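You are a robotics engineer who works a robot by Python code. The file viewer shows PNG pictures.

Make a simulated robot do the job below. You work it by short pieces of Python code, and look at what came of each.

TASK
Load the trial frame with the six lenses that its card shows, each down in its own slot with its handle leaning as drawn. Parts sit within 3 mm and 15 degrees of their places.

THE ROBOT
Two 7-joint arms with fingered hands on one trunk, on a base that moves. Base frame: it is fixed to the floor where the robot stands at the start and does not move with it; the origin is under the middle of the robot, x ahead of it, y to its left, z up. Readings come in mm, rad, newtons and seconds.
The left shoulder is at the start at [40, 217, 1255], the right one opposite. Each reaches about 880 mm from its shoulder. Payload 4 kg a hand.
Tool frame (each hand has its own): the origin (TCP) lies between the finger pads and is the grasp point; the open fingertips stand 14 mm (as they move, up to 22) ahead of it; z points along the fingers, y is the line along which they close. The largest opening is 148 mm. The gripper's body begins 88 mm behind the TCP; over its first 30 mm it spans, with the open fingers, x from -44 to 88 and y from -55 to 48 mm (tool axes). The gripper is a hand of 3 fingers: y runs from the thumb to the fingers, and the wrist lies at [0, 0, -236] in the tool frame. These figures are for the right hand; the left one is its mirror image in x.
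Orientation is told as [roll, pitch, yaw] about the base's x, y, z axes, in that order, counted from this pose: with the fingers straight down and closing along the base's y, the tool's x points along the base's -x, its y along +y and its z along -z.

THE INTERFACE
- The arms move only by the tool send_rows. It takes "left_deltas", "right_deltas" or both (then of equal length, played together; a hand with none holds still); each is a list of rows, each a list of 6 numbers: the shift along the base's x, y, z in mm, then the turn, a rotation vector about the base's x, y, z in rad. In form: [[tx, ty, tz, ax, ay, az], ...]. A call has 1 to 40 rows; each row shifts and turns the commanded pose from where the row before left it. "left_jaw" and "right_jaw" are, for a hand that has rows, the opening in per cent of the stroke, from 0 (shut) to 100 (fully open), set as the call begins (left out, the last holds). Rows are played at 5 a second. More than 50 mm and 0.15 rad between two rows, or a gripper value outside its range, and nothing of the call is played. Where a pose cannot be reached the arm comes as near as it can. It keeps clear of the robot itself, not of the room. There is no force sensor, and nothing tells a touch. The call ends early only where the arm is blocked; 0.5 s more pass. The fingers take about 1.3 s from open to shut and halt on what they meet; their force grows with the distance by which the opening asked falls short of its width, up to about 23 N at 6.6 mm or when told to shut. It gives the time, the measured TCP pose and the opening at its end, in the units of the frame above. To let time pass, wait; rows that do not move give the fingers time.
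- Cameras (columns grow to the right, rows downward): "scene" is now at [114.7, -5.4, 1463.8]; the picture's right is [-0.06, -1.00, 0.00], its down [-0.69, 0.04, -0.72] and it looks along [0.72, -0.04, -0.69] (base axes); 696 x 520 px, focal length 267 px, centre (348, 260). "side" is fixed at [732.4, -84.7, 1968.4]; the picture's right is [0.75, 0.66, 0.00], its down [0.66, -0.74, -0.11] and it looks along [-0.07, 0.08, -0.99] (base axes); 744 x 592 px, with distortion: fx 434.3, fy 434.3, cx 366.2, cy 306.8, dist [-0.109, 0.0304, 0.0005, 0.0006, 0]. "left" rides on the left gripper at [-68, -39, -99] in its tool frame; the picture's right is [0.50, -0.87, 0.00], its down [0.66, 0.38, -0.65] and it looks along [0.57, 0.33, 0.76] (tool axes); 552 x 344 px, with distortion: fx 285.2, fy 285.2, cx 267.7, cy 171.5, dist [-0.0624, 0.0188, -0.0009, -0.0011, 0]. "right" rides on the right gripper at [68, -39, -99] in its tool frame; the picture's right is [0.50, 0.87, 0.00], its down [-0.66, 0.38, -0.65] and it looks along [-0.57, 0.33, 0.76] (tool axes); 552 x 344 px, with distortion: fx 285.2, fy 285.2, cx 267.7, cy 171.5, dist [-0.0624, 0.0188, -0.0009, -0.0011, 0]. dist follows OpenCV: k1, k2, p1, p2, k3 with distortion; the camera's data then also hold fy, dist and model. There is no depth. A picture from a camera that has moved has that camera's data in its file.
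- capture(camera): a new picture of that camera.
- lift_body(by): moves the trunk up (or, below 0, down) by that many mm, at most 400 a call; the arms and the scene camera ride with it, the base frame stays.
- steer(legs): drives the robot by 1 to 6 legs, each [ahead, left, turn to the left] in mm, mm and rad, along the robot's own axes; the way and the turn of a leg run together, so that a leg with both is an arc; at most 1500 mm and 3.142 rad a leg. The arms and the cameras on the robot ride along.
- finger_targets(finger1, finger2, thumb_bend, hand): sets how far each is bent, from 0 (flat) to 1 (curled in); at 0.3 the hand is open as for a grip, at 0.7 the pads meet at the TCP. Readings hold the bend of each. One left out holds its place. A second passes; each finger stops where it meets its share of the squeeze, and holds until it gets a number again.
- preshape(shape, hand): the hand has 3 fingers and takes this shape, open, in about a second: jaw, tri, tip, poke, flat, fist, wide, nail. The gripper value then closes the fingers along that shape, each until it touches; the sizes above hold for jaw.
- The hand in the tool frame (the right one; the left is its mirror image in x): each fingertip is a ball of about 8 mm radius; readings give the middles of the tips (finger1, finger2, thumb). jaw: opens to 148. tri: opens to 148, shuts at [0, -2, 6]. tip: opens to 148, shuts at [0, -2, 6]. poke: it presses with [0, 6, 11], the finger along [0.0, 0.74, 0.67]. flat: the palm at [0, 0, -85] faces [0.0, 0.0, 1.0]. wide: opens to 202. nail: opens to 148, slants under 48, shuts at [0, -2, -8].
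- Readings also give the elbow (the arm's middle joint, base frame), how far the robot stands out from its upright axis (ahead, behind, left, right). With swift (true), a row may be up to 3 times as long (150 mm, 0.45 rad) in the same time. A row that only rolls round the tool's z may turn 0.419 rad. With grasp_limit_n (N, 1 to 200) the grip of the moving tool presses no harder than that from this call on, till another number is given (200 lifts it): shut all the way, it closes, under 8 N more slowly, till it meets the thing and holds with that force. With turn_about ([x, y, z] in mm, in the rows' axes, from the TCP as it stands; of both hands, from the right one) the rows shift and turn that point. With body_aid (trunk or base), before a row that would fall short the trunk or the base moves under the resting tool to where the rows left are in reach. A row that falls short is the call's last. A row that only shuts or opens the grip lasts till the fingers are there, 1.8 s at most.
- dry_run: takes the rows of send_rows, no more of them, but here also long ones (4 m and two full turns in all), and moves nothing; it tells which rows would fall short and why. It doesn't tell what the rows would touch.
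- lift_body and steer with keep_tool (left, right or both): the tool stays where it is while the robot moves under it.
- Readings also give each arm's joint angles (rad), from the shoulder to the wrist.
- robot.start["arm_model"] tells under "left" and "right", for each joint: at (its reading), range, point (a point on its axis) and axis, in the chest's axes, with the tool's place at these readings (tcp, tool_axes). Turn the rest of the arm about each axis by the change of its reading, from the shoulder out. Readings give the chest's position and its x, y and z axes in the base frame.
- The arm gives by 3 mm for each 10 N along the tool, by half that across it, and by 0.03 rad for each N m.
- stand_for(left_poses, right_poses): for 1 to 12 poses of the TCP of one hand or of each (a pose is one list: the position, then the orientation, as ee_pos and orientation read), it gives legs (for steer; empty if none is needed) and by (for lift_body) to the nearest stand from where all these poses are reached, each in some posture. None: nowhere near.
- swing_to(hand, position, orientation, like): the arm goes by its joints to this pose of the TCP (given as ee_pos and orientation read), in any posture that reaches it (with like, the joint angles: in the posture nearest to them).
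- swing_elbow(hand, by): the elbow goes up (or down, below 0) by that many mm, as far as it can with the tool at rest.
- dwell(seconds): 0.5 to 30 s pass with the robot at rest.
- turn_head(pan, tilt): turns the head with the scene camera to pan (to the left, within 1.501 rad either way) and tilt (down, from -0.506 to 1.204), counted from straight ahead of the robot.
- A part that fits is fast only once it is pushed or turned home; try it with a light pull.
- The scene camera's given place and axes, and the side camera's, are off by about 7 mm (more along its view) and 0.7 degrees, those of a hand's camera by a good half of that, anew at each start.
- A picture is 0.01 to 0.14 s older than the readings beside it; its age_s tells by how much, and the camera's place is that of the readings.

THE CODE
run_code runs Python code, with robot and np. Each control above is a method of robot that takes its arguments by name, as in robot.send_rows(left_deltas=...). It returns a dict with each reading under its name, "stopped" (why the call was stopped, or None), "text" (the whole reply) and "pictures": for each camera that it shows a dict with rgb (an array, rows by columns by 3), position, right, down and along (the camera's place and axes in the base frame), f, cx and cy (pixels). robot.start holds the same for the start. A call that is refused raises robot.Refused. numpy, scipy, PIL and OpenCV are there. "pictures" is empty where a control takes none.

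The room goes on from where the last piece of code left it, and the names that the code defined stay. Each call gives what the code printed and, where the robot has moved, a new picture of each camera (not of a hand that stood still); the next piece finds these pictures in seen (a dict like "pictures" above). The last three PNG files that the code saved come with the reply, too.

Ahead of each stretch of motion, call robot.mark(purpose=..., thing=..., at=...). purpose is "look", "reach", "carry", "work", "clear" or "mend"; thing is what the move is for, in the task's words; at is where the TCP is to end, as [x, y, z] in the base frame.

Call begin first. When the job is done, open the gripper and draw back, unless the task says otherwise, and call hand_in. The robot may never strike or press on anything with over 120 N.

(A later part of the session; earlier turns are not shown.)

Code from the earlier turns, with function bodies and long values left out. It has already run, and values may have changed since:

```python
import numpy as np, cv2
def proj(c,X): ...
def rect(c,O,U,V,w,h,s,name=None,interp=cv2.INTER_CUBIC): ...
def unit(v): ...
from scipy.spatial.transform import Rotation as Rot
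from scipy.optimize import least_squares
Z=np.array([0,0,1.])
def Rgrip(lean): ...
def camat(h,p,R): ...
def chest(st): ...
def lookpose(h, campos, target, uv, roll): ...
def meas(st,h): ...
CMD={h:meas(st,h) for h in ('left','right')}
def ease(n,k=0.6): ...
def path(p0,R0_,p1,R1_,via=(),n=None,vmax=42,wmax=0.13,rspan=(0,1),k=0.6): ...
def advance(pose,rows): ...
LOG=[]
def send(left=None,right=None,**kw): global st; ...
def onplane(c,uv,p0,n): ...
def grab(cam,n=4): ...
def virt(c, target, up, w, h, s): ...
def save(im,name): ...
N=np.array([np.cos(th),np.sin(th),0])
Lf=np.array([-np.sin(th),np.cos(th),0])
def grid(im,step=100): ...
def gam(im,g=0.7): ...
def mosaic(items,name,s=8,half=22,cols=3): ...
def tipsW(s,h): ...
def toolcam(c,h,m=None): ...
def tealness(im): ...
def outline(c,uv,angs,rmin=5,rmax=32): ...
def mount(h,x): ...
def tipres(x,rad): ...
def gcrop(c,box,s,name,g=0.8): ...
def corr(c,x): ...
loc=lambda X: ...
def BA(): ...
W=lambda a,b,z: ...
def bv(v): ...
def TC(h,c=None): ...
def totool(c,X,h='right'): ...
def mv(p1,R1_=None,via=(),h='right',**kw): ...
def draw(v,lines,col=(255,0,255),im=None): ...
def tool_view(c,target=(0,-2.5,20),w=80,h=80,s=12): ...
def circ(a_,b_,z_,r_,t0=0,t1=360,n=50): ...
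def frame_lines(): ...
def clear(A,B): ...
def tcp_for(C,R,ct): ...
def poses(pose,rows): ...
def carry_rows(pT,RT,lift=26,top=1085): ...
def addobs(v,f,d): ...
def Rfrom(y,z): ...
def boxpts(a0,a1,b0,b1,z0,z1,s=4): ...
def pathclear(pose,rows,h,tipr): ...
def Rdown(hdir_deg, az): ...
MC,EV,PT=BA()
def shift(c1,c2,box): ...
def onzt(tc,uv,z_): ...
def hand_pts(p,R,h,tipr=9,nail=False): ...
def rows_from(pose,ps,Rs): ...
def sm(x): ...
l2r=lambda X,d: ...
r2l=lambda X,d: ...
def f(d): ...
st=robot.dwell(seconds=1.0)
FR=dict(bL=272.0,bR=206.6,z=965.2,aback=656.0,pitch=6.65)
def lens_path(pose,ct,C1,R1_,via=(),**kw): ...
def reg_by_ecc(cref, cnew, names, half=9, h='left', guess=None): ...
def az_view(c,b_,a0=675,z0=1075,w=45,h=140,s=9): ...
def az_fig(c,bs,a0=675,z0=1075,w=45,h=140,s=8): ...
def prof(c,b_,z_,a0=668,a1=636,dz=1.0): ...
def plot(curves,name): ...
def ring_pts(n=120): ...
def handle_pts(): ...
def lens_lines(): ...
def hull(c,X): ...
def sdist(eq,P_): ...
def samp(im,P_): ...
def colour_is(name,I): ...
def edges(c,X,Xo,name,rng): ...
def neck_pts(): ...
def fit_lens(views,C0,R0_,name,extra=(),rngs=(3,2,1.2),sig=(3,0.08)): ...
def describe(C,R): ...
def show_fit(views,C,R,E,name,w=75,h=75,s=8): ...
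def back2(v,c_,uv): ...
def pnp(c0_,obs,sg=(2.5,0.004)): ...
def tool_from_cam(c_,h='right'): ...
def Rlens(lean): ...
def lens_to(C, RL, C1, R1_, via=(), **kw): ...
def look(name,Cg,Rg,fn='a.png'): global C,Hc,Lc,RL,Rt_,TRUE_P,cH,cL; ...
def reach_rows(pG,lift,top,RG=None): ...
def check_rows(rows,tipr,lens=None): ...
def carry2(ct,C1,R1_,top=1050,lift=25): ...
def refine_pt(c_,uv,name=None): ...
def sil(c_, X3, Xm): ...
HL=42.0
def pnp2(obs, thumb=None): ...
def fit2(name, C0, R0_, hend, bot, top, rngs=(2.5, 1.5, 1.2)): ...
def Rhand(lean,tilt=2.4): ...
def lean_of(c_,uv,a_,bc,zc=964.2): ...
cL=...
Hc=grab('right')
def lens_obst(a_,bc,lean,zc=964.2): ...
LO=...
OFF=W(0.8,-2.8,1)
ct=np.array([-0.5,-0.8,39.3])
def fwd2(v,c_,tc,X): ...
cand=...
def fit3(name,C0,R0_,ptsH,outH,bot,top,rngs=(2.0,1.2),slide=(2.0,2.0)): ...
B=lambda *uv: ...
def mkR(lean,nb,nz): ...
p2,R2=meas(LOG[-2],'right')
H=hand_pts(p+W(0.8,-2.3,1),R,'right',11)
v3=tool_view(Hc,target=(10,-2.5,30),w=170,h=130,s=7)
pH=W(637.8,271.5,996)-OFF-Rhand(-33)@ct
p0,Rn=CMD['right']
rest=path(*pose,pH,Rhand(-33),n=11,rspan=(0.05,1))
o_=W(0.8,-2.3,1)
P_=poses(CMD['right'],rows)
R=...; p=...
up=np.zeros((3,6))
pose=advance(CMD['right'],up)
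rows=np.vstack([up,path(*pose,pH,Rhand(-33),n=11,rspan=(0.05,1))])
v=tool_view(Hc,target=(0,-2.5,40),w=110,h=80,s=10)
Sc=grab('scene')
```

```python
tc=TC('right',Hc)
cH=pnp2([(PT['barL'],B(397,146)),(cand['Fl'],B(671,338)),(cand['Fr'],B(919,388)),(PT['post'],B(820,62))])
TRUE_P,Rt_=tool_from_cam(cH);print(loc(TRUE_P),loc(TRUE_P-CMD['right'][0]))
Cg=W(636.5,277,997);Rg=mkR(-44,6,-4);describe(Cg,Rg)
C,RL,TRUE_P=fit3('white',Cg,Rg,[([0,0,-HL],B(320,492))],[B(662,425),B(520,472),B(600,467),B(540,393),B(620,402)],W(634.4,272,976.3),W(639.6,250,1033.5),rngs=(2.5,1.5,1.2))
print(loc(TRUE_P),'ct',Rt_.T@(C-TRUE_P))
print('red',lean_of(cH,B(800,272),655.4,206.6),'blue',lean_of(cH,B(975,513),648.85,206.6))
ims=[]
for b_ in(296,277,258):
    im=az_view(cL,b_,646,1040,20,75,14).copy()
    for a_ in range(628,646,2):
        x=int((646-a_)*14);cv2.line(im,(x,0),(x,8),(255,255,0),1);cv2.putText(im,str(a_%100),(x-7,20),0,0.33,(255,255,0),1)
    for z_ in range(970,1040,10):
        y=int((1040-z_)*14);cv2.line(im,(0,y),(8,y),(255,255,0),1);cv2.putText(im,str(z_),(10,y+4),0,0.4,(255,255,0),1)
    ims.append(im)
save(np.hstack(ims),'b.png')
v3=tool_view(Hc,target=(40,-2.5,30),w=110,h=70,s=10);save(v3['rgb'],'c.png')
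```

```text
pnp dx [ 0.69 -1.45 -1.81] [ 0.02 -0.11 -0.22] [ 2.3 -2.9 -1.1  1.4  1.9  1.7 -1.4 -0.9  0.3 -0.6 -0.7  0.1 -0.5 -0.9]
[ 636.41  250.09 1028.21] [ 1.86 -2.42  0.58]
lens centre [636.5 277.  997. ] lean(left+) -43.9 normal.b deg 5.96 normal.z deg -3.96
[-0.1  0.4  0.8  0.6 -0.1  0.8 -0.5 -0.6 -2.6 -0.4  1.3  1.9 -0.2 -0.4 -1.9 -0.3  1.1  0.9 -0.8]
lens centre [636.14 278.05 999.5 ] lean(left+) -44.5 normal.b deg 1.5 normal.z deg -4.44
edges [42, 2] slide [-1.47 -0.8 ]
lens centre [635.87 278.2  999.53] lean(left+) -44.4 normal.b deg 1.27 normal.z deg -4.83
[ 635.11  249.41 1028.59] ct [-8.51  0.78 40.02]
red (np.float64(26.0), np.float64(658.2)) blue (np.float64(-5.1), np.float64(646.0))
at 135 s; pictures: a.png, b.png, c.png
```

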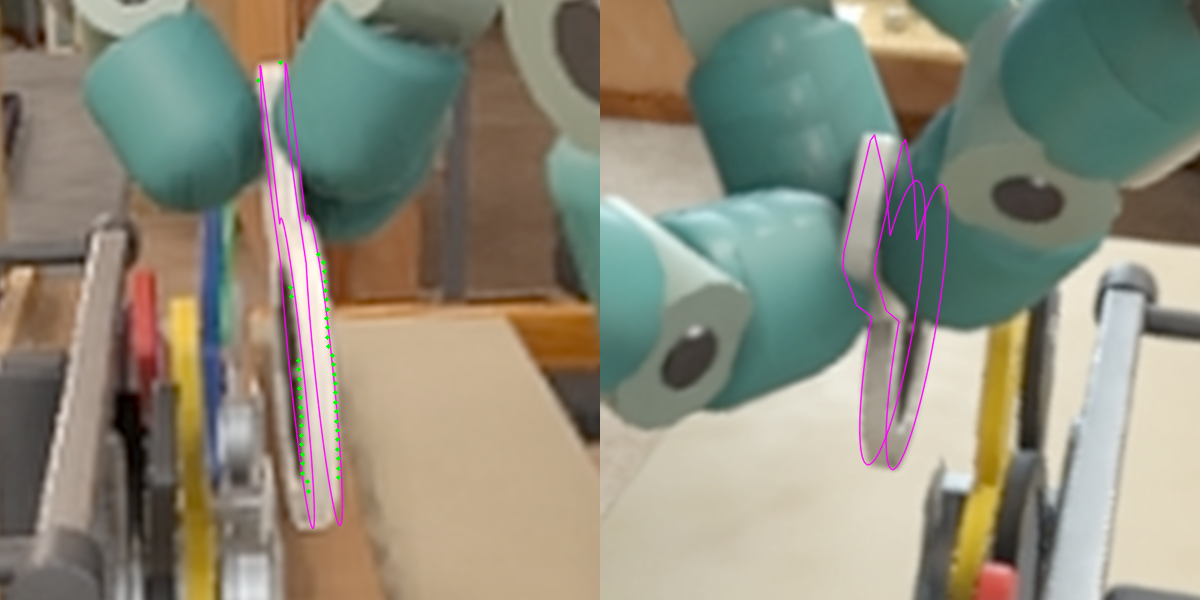

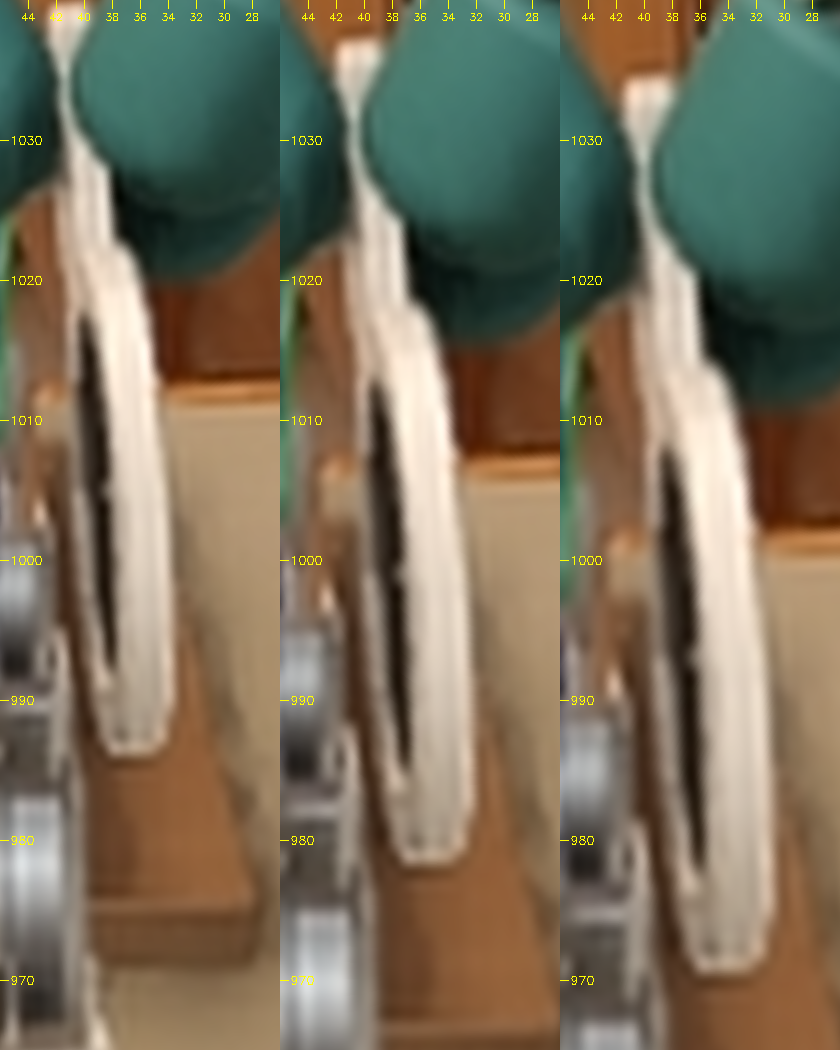

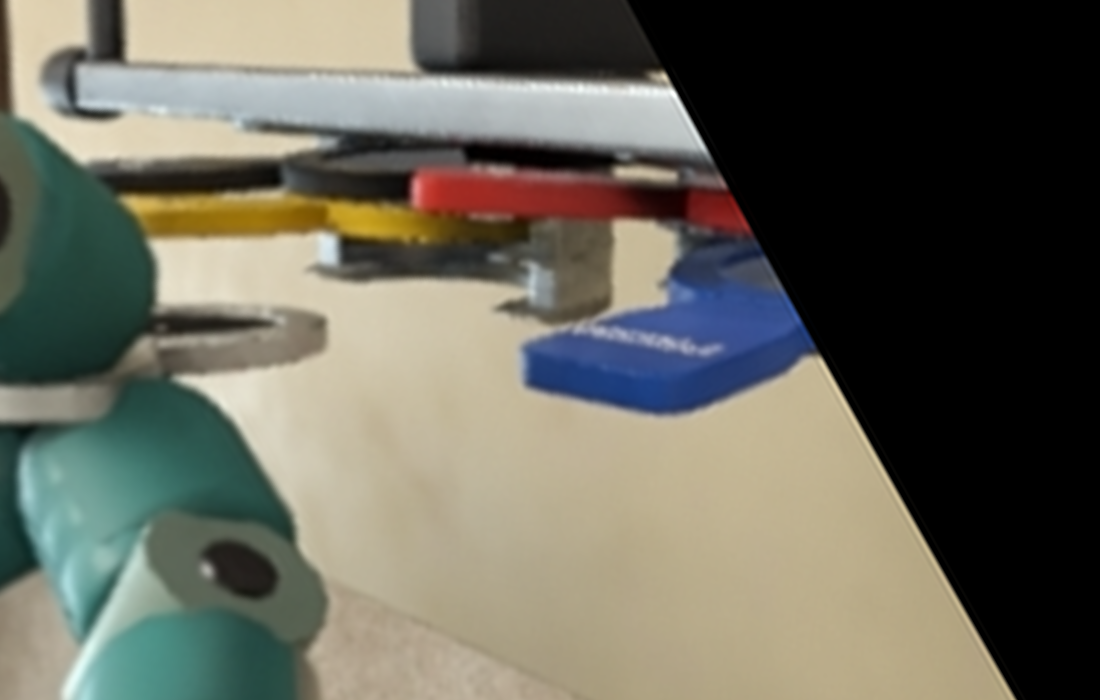

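```python
def fit4(C0,Ra,ringL,handL,ptsL,ringH,ptsH,slide=(2.0,2.0)):
    RP_,HP_=ring_pts(),handle_pts();dv=unit(C0-cH['position'])
    T=lambda x,X:C0+x[:3]+np.array(X,float)@(Ra@Rot.from_rotvec(x[3:6]).as_matrix()).T
    def cam(x): d=dict(cH);d['position']=cH['position']+N*x[6]+dv*x[7];return d
    def f(x):
        c2=cam(x);res=[x[:3]/5,x[3:6]/0.2,x[6:]/np.array(slide)]
        res+=[(sdist(hull(cL,T(x,RP_))[1],np.array(ringL))-0.1)/0.25,(sdist(hull(cL,T(x,HP_))[1],np.array(handL))-0.1)/0.25]
        res+=[(proj(cL,T(x,X))-uv)/0.5 for X,uv in ptsL]
        res+=[(proj(c2,T(x,X))-uv)/0.8 for X,uv in ptsH]+[sdist(hull(c2,T(x,RP_))[1],np.array(ringH))/0.6]
        return np.concatenate(res)
    s=least_squares(f,np.zeros(8),x_scale=[1,1,1,.03,.03,.03,1,1]);x=s.x;print(s.fun.round(1),'slide',x[6:])
    C=C0+x[:3];R=Ra@Rot.from_rotvec(x[3:6]).as_matrix();describe(C,R);cs=[cL,cam(x)]
    show_fit(cs,C,R,[(cL,None,np.array(ringL+handL)),(cs[1],None,np.array(ringH))],'a.png')
    return C,R,tool_from_cam(cs[1])[0]
PL=lambda x,y: proj(cL,W(646-(x-280)/14,277,1040-y/14))
C,RL,TRUE_P=fit4(W(636.7,278.2,999.2),mkR(-44.4,3.7,-2.1),[PL(*u) for u in[(361,500),(363,600),(374,720),(388,820),(440,345),(458,440),(468,560),(474,700),(474,800),(435,864)]],
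   [PL(*u) for u in[(338,55),(381,55),(360,41)]],[([0,-0.5,0],PL(402,573))],[B(662,425),B(520,472),B(600,467),B(540,393),B(620,402)],[([0,0,-HL],B(320,492))])
print(loc(TRUE_P),'ct',Rt_.T@(C-TRUE_P))
```

```text
[-0.   0.   0.   0.  -0.  -0.  -0.  -0.2 -1.   0.2  0.1  0.7 -0.1  0.6 -0.2 -0.3  0.6  0.2 -0.9 -1.2  0.7 -0.2  0.4  0.1  0.4 -0.1  0.1  0.3  0.5 -0.3] slide [-0.07 -0.44]
lens centre [636.69 278.24 999.41] lean(left+) -44.7 normal.b deg 4.01 normal.z deg -1.78
[ 636.43  249.71 1028.42] ct [-8.31  1.27 39.81]
at 135 s; pictures: a.png
```

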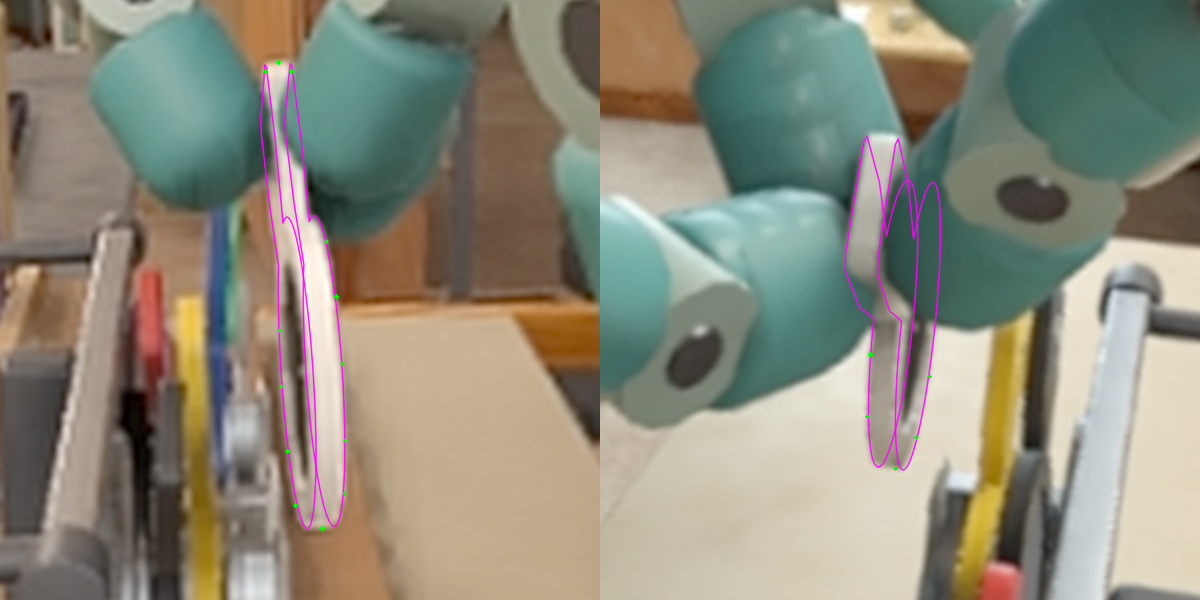

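```python
LO['red']=lens_obst(657,206.6,42);LO['blue']=lens_obst(647,206.6,-2)
def total_turn(rows): return np.degrees(Rot.from_matrix(advance(CMD['right'],rows)[1]@CMD['right'][1].T).magnitude())
o_=TRUE_P-CMD['right'][0]
for lean in(-31,-33,-35):
    rr=lens_to(C,RL,W(642.05,272.1,968.5),Rlens(lean),vmax=6);p,R=advance(CMD['right'],rr)
    print(lean,total_turn(rr).round(1),loc(p+o_),{k:round(float(clear(hand_pts(p+o_,R,'right',11),v_)),1) for k,v_ in LO.items()})
rows=lens_to(C,RL,W(641.6,272.2,980.5),Rlens(-34),via=[W(639.5,274,995),W(641.3,272.4,988)],vmax=5,rspan=(0,0.6))
print(rows.round(2),total_turn(rows))
P_=poses(CMD['right'],rows)
ctl=CMD['right'][1].T@(C-TRUE_P);Rl=CMD['right'][1].T@RL
for p,R in P_:
    Lp=np.c_[p+o_+R@ctl+np.vstack([ring_pts(60),handle_pts()])@(R@Rl).T,np.zeros(120+len(handle_pts()))]
    print(loc(p+o_+R@ctl).round(1),round(float(clear(Lp,LO['yellow'])),1),{k:round(float(clear(hand_pts(p+o_,R,'right',11),v_)),1) for k,v_ in LO.items()})
print(check_rows(rows,11))
```

```text
-31 14.4 [ 638.9   251.37 1003.37] {'black': 13.1, 'red': 7.6, 'yellow': 4.4, 'blue': 16.7}
-33 12.5 [ 638.9   250.16 1002.62] {'black': 13.0, 'red': 6.4, 'yellow': 4.8, 'blue': 15.7}
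-35 10.7 [ 638.9   248.99 1001.84] {'black': 12.9, 'red': 5.3, 'yellow': 5.3, 'blue': 14.8}
[[ 0.33 -0.38 -0.64 -0.03 -0.   -0.01]
 [ 0.44 -0.12 -1.52 -0.06 -0.   -0.02]
 [ 0.31  0.67 -2.45 -0.07 -0.01 -0.02]
 [ 0.42  0.11 -3.67 -0.03 -0.   -0.01]
 [ 0.38 -0.43 -3.66  0.    0.    0.  ]
 [ 0.12 -0.12 -2.24  0.    0.    0.  ]] 11.57663245523775
[637.6 276.9 997.8] 7.5 {'black': 35.4, 'red': 24.7, 'yellow': 14.4, 'blue': 24.0}
[638.9 275.1 994.9] 6.2 {'black': 34.4, 'red': 23.1, 'yellow': 13.6, 'blue': 23.6}
[640.2 273.6 990.8] 5.0 {'black': 32.1, 'red': 21.4, 'yellow': 11.7, 'blue': 23.5}
[641.  272.7 986.4] 4.2 {'black': 28.7, 'red': 18.7, 'yellow': 9.5, 'blue': 21.9}
[641.5 272.3 982.7] 3.8 {'black': 25.4, 'red': 15.7, 'yellow': 8.0, 'blue': 19.8}
[641.6 272.2 980.5] 3.7 {'black': 23.4, 'red': 14.0, 'yellow': 7.3, 'blue': 18.7}
6 room [8, 7, 4, 1, -3, -5]
left 104
every row is in reach
True
at 135 s; pictures: scene, side
```

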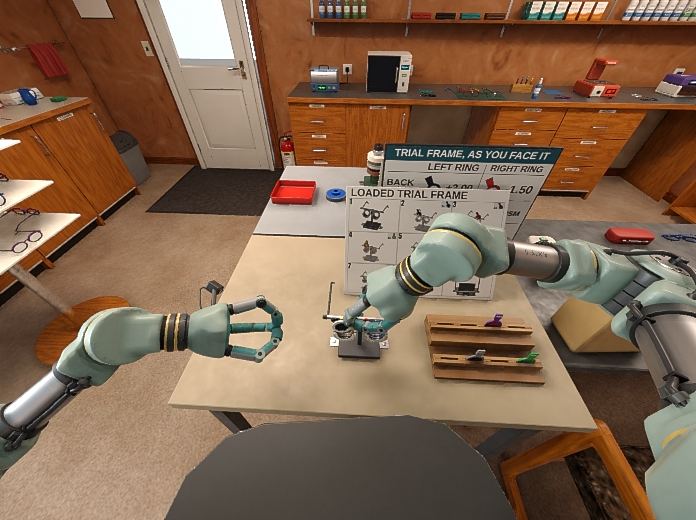

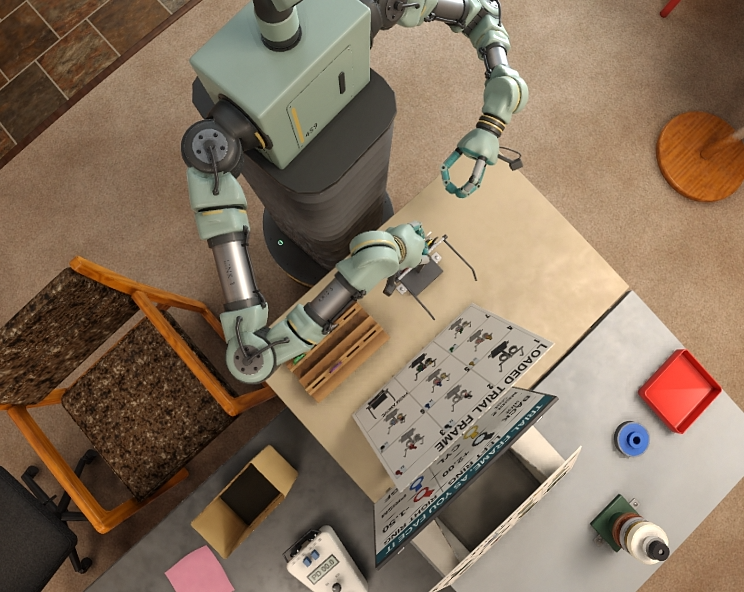

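```python
rows=lens_to(C,RL,W(641.6,272.2,980.5),Rlens(-34),via=[W(639.5,274,995),W(641.3,272.4,988)],n=8,rspan=(0,0.6))
assert total_turn(rows)<13
robot.mark(purpose='carry',thing='white PH lens into the left front slot',at=[float(x) for x in advance(CMD['right'],rows)[0]+[0,0,-12]])
send(right=rows)
look('white',None,None)
def panels(bs,a0=656,z0=1025,w=24,h=75,s=14):
    ims=[]
    for b_ in bs:
        im=az_view(cL,b_,a0,z0,w,h,s).copy()
        for a_ in range(a0-w+2,a0,2):
            x=int((a0-a_)*s);cv2.line(im,(x,0),(x,8),(255,255,0),1);cv2.putText(im,str(a_%100),(x-7,20),0,0.33,(255,255,0),1)
        for z_ in range((z0-h)//10*10+10,z0,10):
            y=int((z0-z_)*s);cv2.line(im,(0,y),(8,y),(255,255,0),1);cv2.putText(im,str(z_),(10,y+4),0,0.4,(255,255,0),1)
        for k in range(4):
            x=(a0-(FR['aback']+FR['pitch']*(0.5-k)))*s
            for y in range(0,im.shape[0],24): cv2.line(im,(int(round(x*16)),y*16),(int(round(x*16)),(y+3)*16),(255,0,255),1,cv2.LINE_AA,4)
        ims.append(im)
    return np.hstack(ims)
save(panels([291,272,253]),'a.png')
v=tool_view(Hc,target=(0,-2.5,40),w=110,h=80,s=10);save(v['rgb'],'b.png')
```

```text
right t 137.4 pos [ 661.7  177.6 1015.8] err [ 0.36 -0.16  2.35] rot err deg [-0.13 -0.15  0.24] gap 5.5 tips [[5.8, 3.8, 5.2], [-5.8, 4.2, 5.5], [0.1, -10.6, 4.9]] q [1.407, 0.606, -1.454, 2.262, -2.307, 1.571, 1.36]
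reg 6 dx [-1.71 -1.05  0.24] deg [-0.1  -0.18  0.08] rms px 0.2
at 137 s; pictures: scene, right, side, a.png, b.png
```

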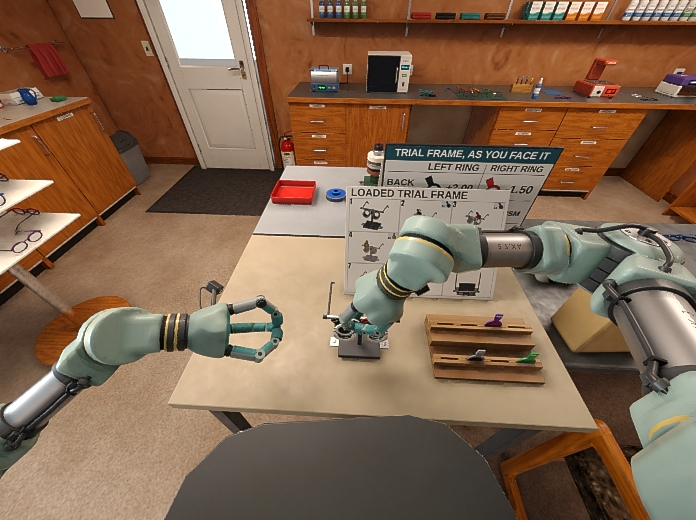

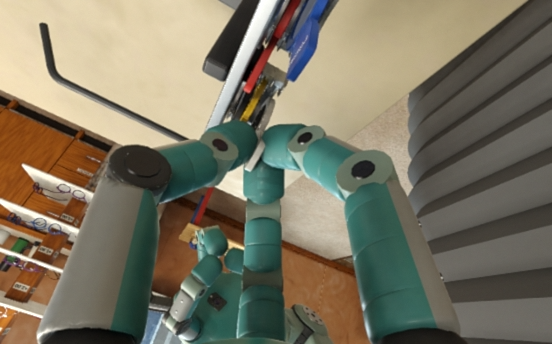

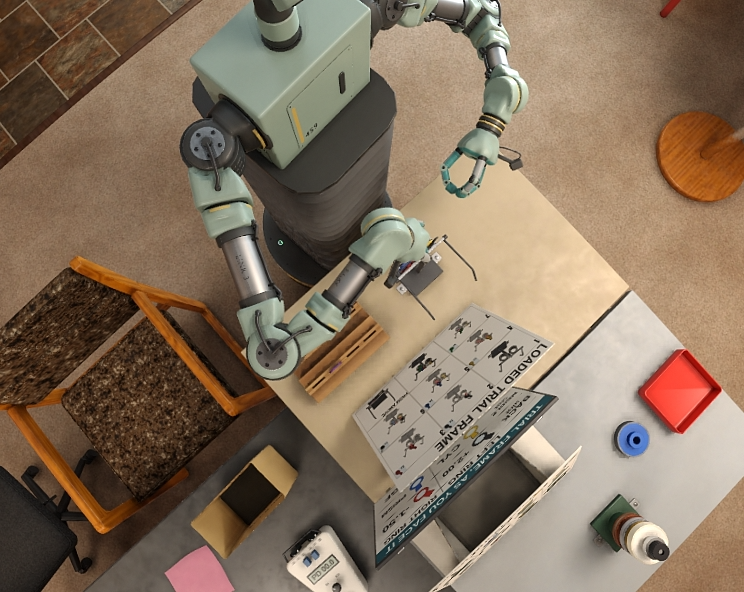

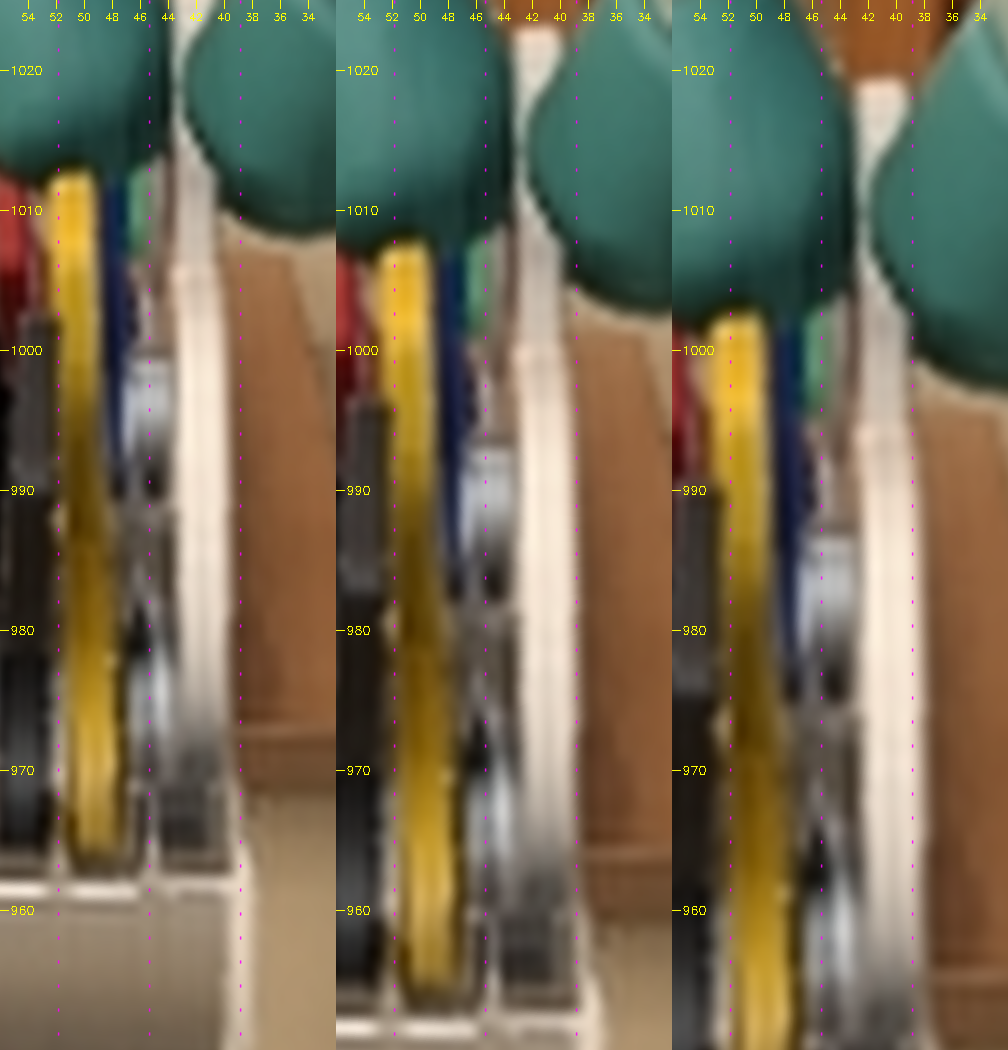

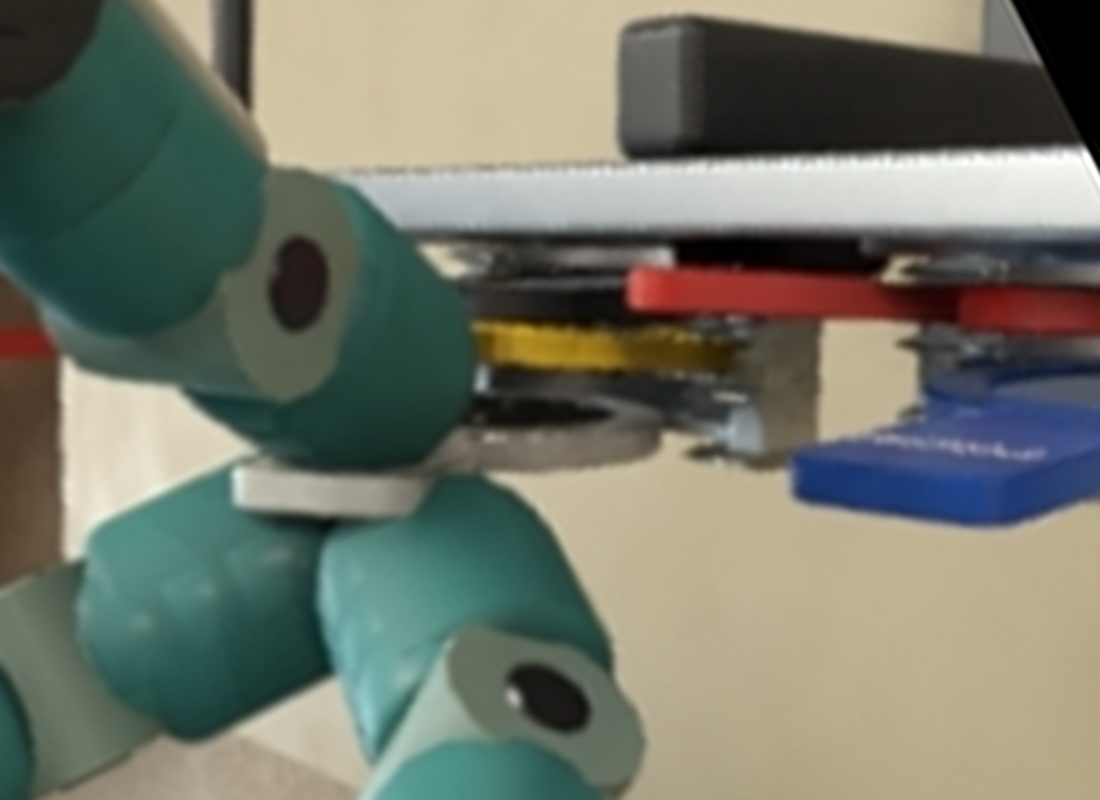

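```python
rows=np.array([np.r_[W(0.6,0,-1.2),0,0,0],np.r_[W(0.2,0,-2.6),0,0,0],np.r_[W(0,0,-3.4),0,0,0],np.r_[W(0,0,-3.2),0,0,0],np.r_[W(0,0,-1.8),0,0,0]])
send(right=rows)
look('white',None,None)
save(panels([291,272,253],a0=668,w=34,z0=1020,h=75,s=12),'a.png')
v=tool_view(Hc,target=(0,-2.5,40),w=110,h=80,s=10);save(v['rgb'],'b.png')
```

```text
right t 138.7 pos [ 661.2  176.4 1004. ] err [-0.93 -1.27  2.75] rot err deg [-0.13 -0.15  0.13] gap 5.5 tips [[5.8, 3.8, 5.2], [-5.8, 4.2, 5.5], [0.1, -10.6, 4.9]] q [1.382, 0.606, -1.468, 2.257, -2.334, 1.557, 1.36]
reg 6 dx [-1.65 -1.16  0.2 ] deg [-0.07 -0.18  0.07] rms px 0.25
at 139 s; pictures: scene, right, side, a.png, b.png
```

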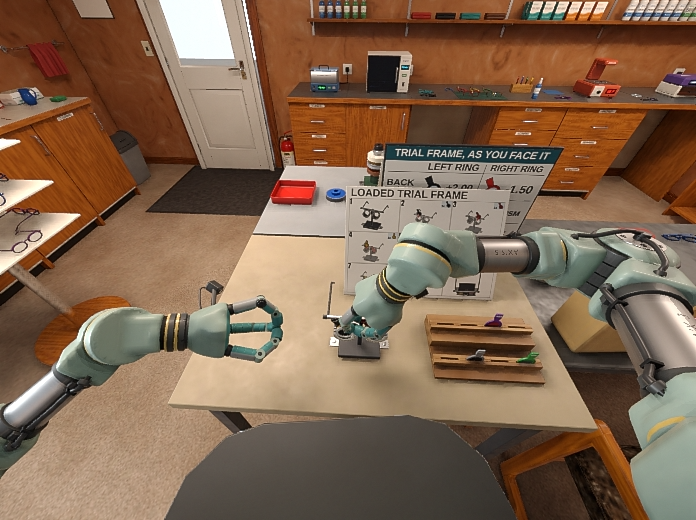

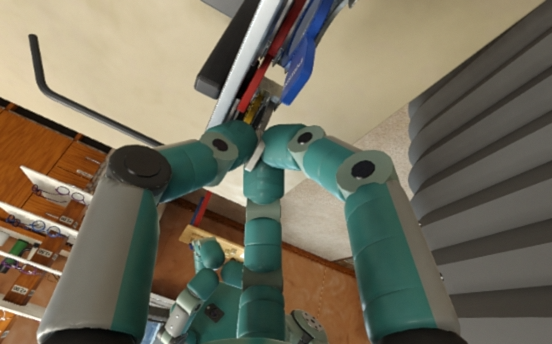

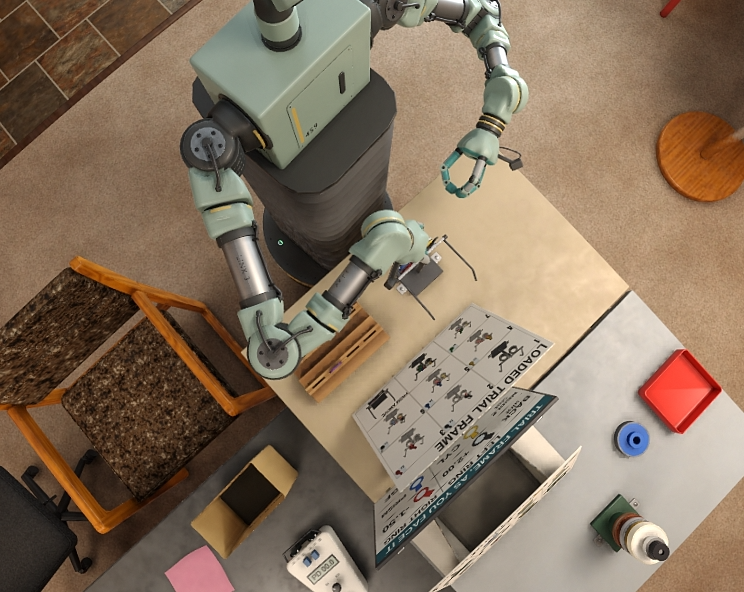

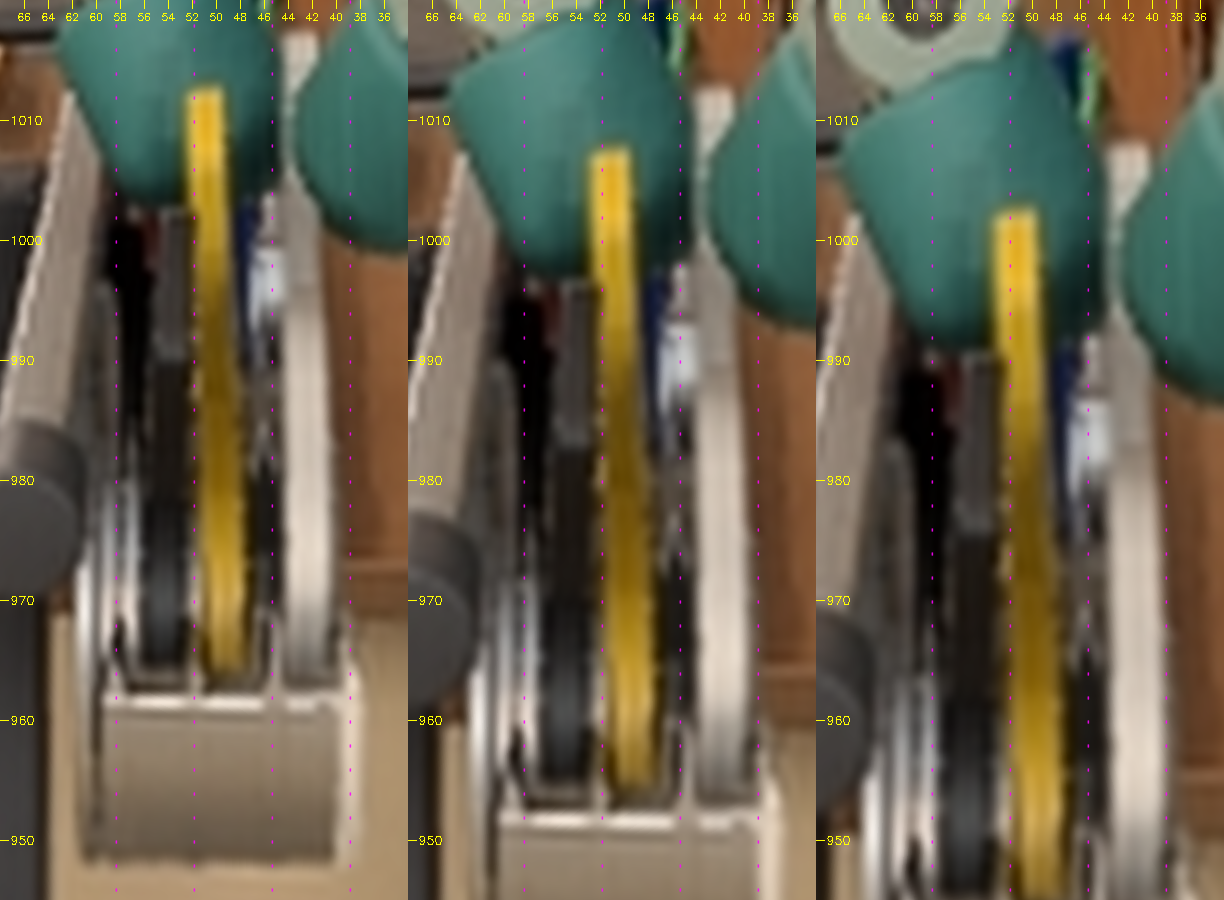

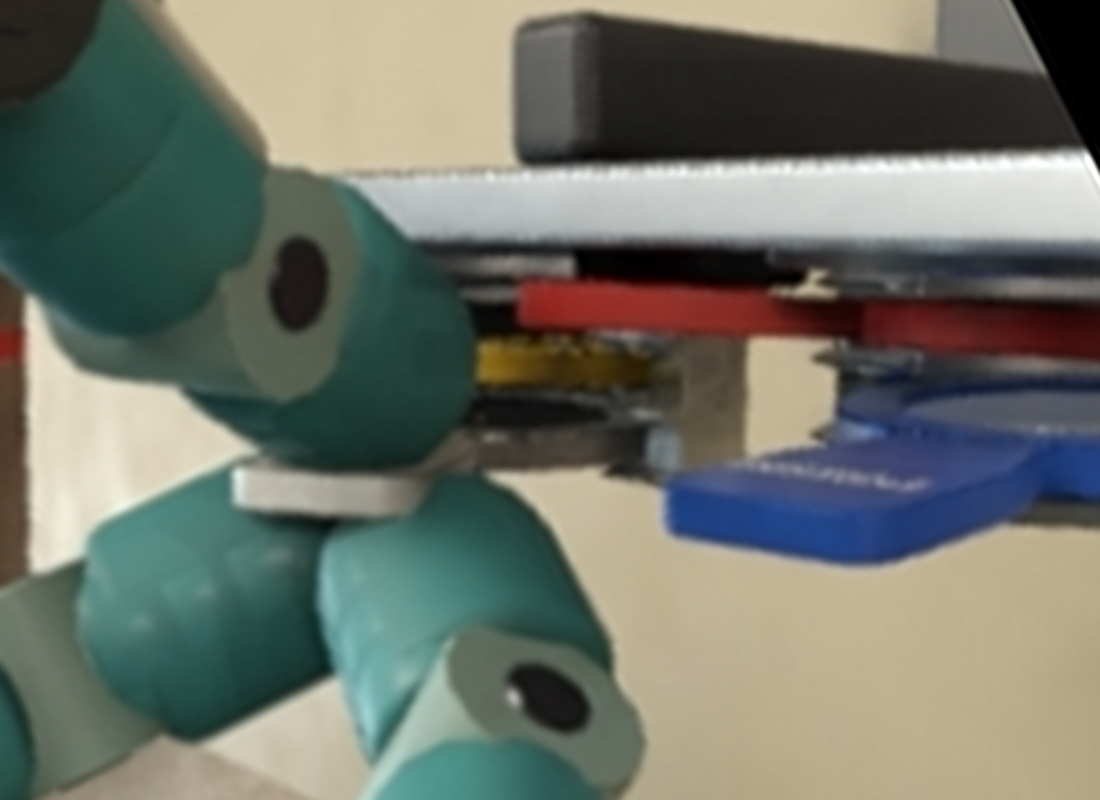

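```python
send(right=np.array([np.r_[W(0,0.3,-1.3),0,0,0],np.r_[W(0,0.1,-0.8),0,0,0]]))
robot.mark(purpose='clear',thing='white PH lens',at=[float(x) for x in CMD['right'][0]+[0,0,25]])
send(right=np.array([np.r_[W(-0.4,0,0),0,0,0],np.zeros(6)]),right_jaw=8)
look('white',None,None)
save(panels([291,272,250],a0=668,w=34,z0=1020,h=75,s=12),'a.png')
v=tool_view(Hc,target=(0,-2.5,40),w=110,h=80,s=10);save(v['rgb'],'b.png')
```

```text
right t 139.3 pos [ 662.3  178.3 1001. ] err [0.12 0.23 1.85] rot err deg [-0.13 -0.15  0.24] gap 5.5 tips [[5.8, 3.8, 5.2], [-5.8, 4.2, 5.5], [0.1, -10.6, 4.9]] q [1.379, 0.604, -1.471, 2.255, -2.339, 1.555, 1.361]
right t 140.5 pos [ 662.3  178.4 1001. ] err [0.52 0.29 1.85] rot err deg [-0.22 -0.29  0.12] gap 11.6 tips [[11.9, 7.5, 6.3], [-11.1, 6.5, 5.1], [-0.8, -13.8, 6.7]] q [1.377, 0.604, -1.471, 2.255, -2.34, 1.555, 1.361]
reg 6 dx [-1.64 -0.97  0.14] deg [-0.1  -0.18  0.05] rms px 0.13
at 141 s; pictures: scene, right, side, a.png, b.png
```

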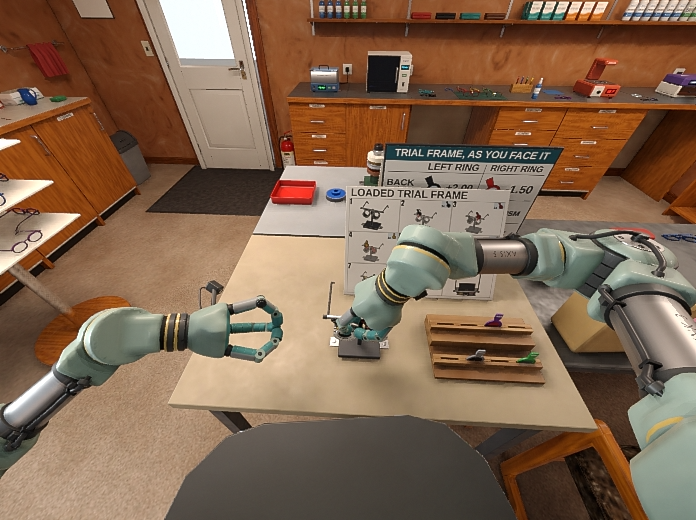

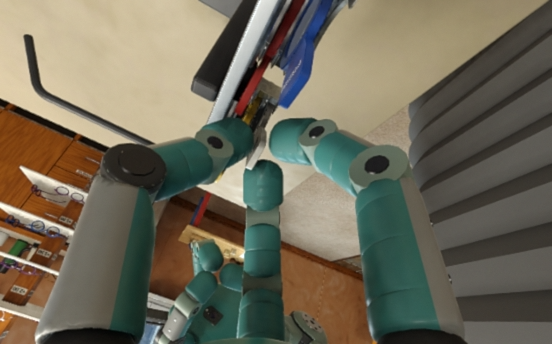

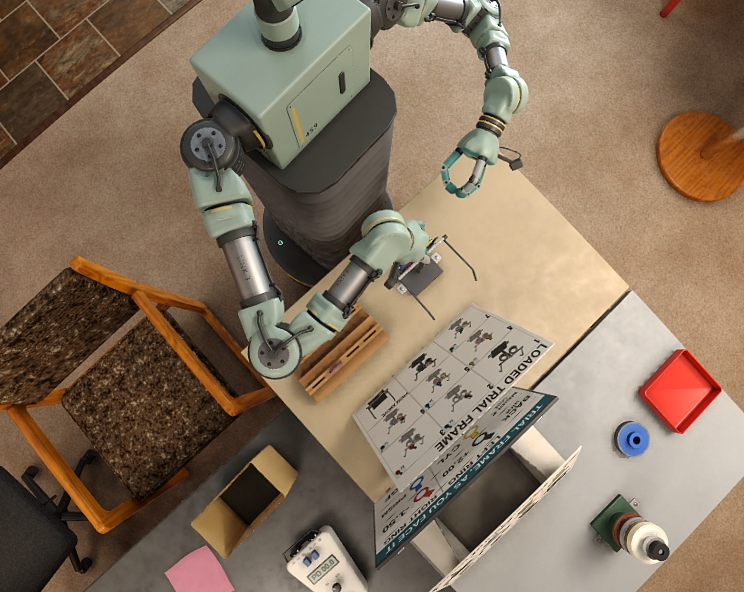

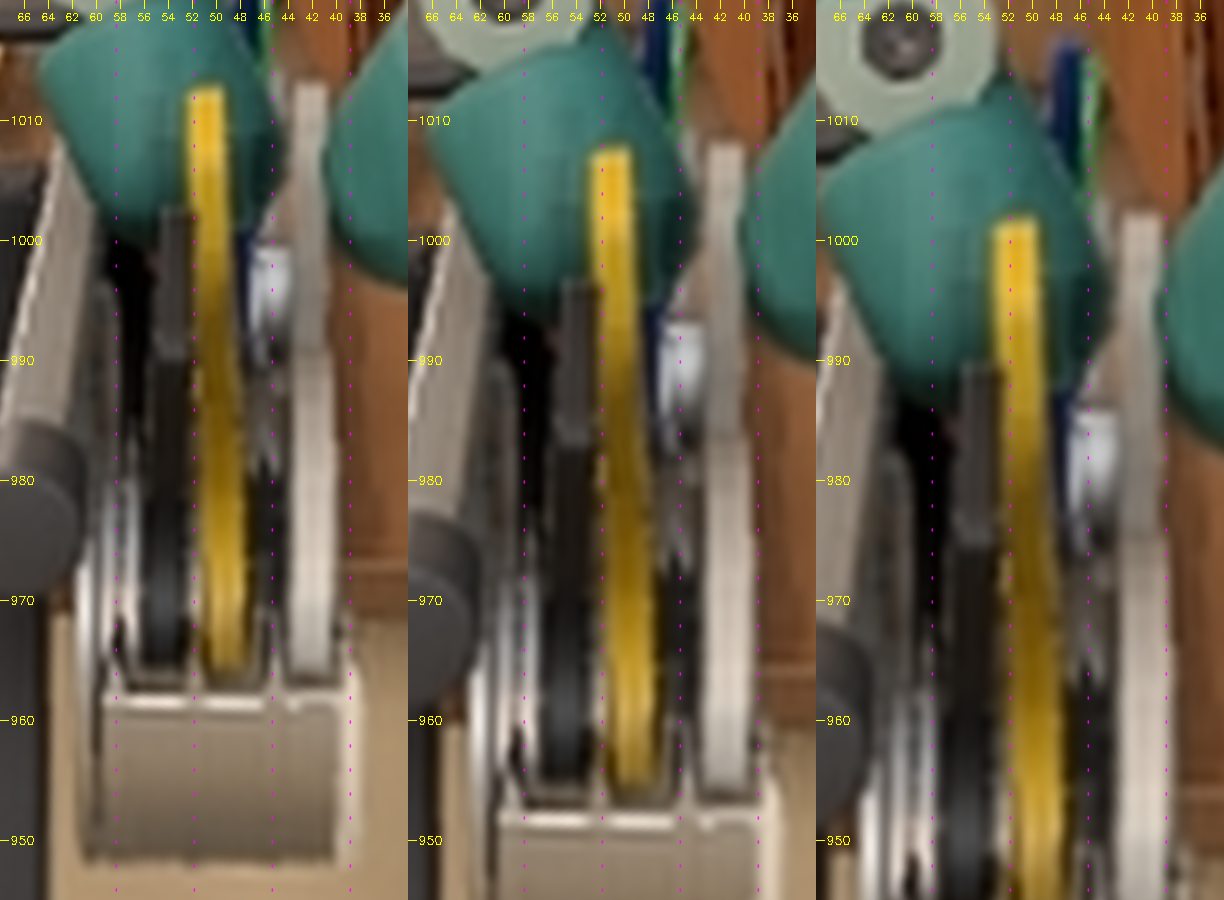

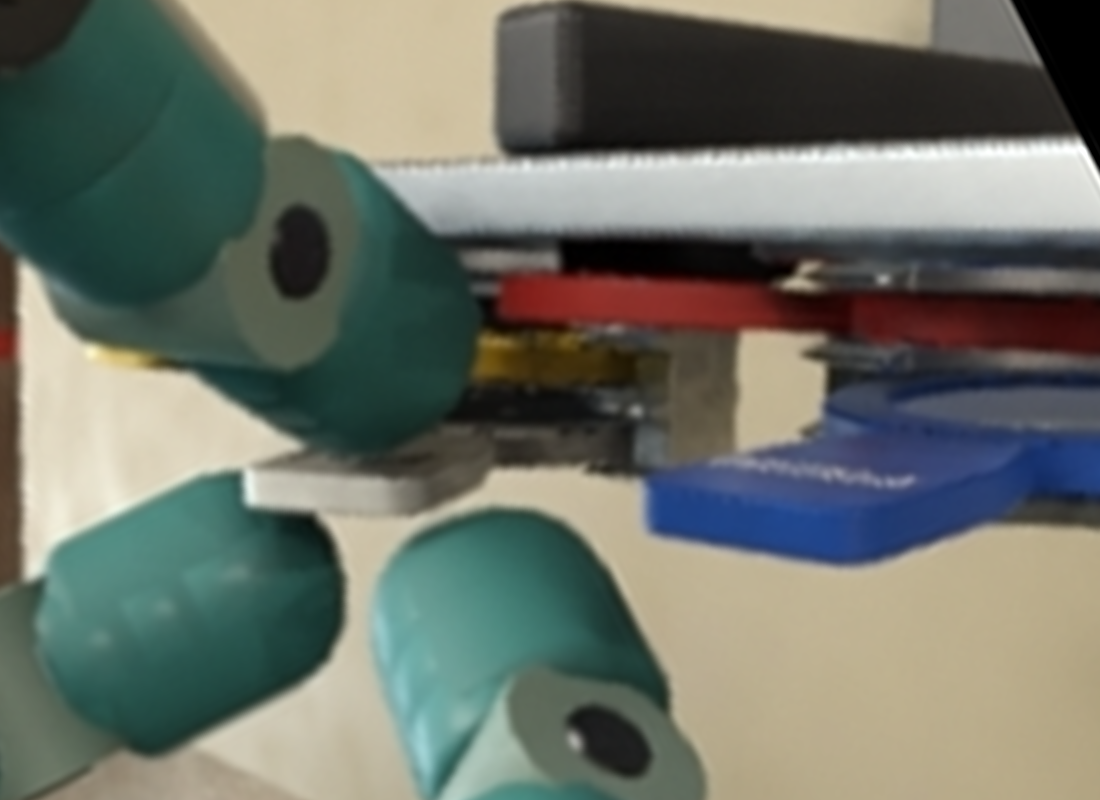

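```python
def lean_top(a_,bc,bplane,ztop,sign,zc=964.2):
    cp=loc(cL['position']);k=(cp[2]-ztop)/(cp[1]-bplane)
    def f(l):
        X=np.array([loc(x) for x in W(a_,bc,zc)+handle_pts()@Rlens(l).T]);return ((cp[2]-X[:,2])/(cp[1]-X[:,1])).min()-k
    ls=np.arange(8,70,0.25)*sign;return ls[np.argmin([abs(f(l)) for l in ls])]
print('red before',lean_top(655.4,206.6,250,1008.4,1),'after',lean_top(657,206.6,250,1005.5,1))
print('black',lean_top(655,272,291,1002.6,1),lean_top(655,272,272,996.8,1))
print('white',lean_top(642,272,250,1002.3,-1))
tc=TC('right',Hc);cH=corr(Hc,MC['right'])
cand['Rl_F']=W(642.35,228,965.3);cand['Rl_M']=W(648.85,228,965.3);cand['Rl_B']=W(655.4,228,965.3)
v=tool_view(Hc,target=(25,-2.5,30),w=130,h=80,s=9);im=v['rgb'].copy()
for k,X in cand.items():
    u=fwd2(v,cH,tc,X);cv2.circle(im,tuple(int(x) for x in u),4,(255,0,255),1);cv2.putText(im,k,(int(u[0])+5,int(u[1])-5),0,0.4,(255,0,255),1)
save(im,'a.png');print(loc(cH['position']))
Sc=grab('scene',8);save(rect(corr(Sc,MC['scene']),W(650,330,1035),-Lf,-Z,180,110,6),'b.png')
```

```text
red before 34.5 after 41.0
black 34.5 34.25
white -22.25
[ 661.81  146.8  1071.3 ]
at 141 s; pictures: a.png, b.png
```

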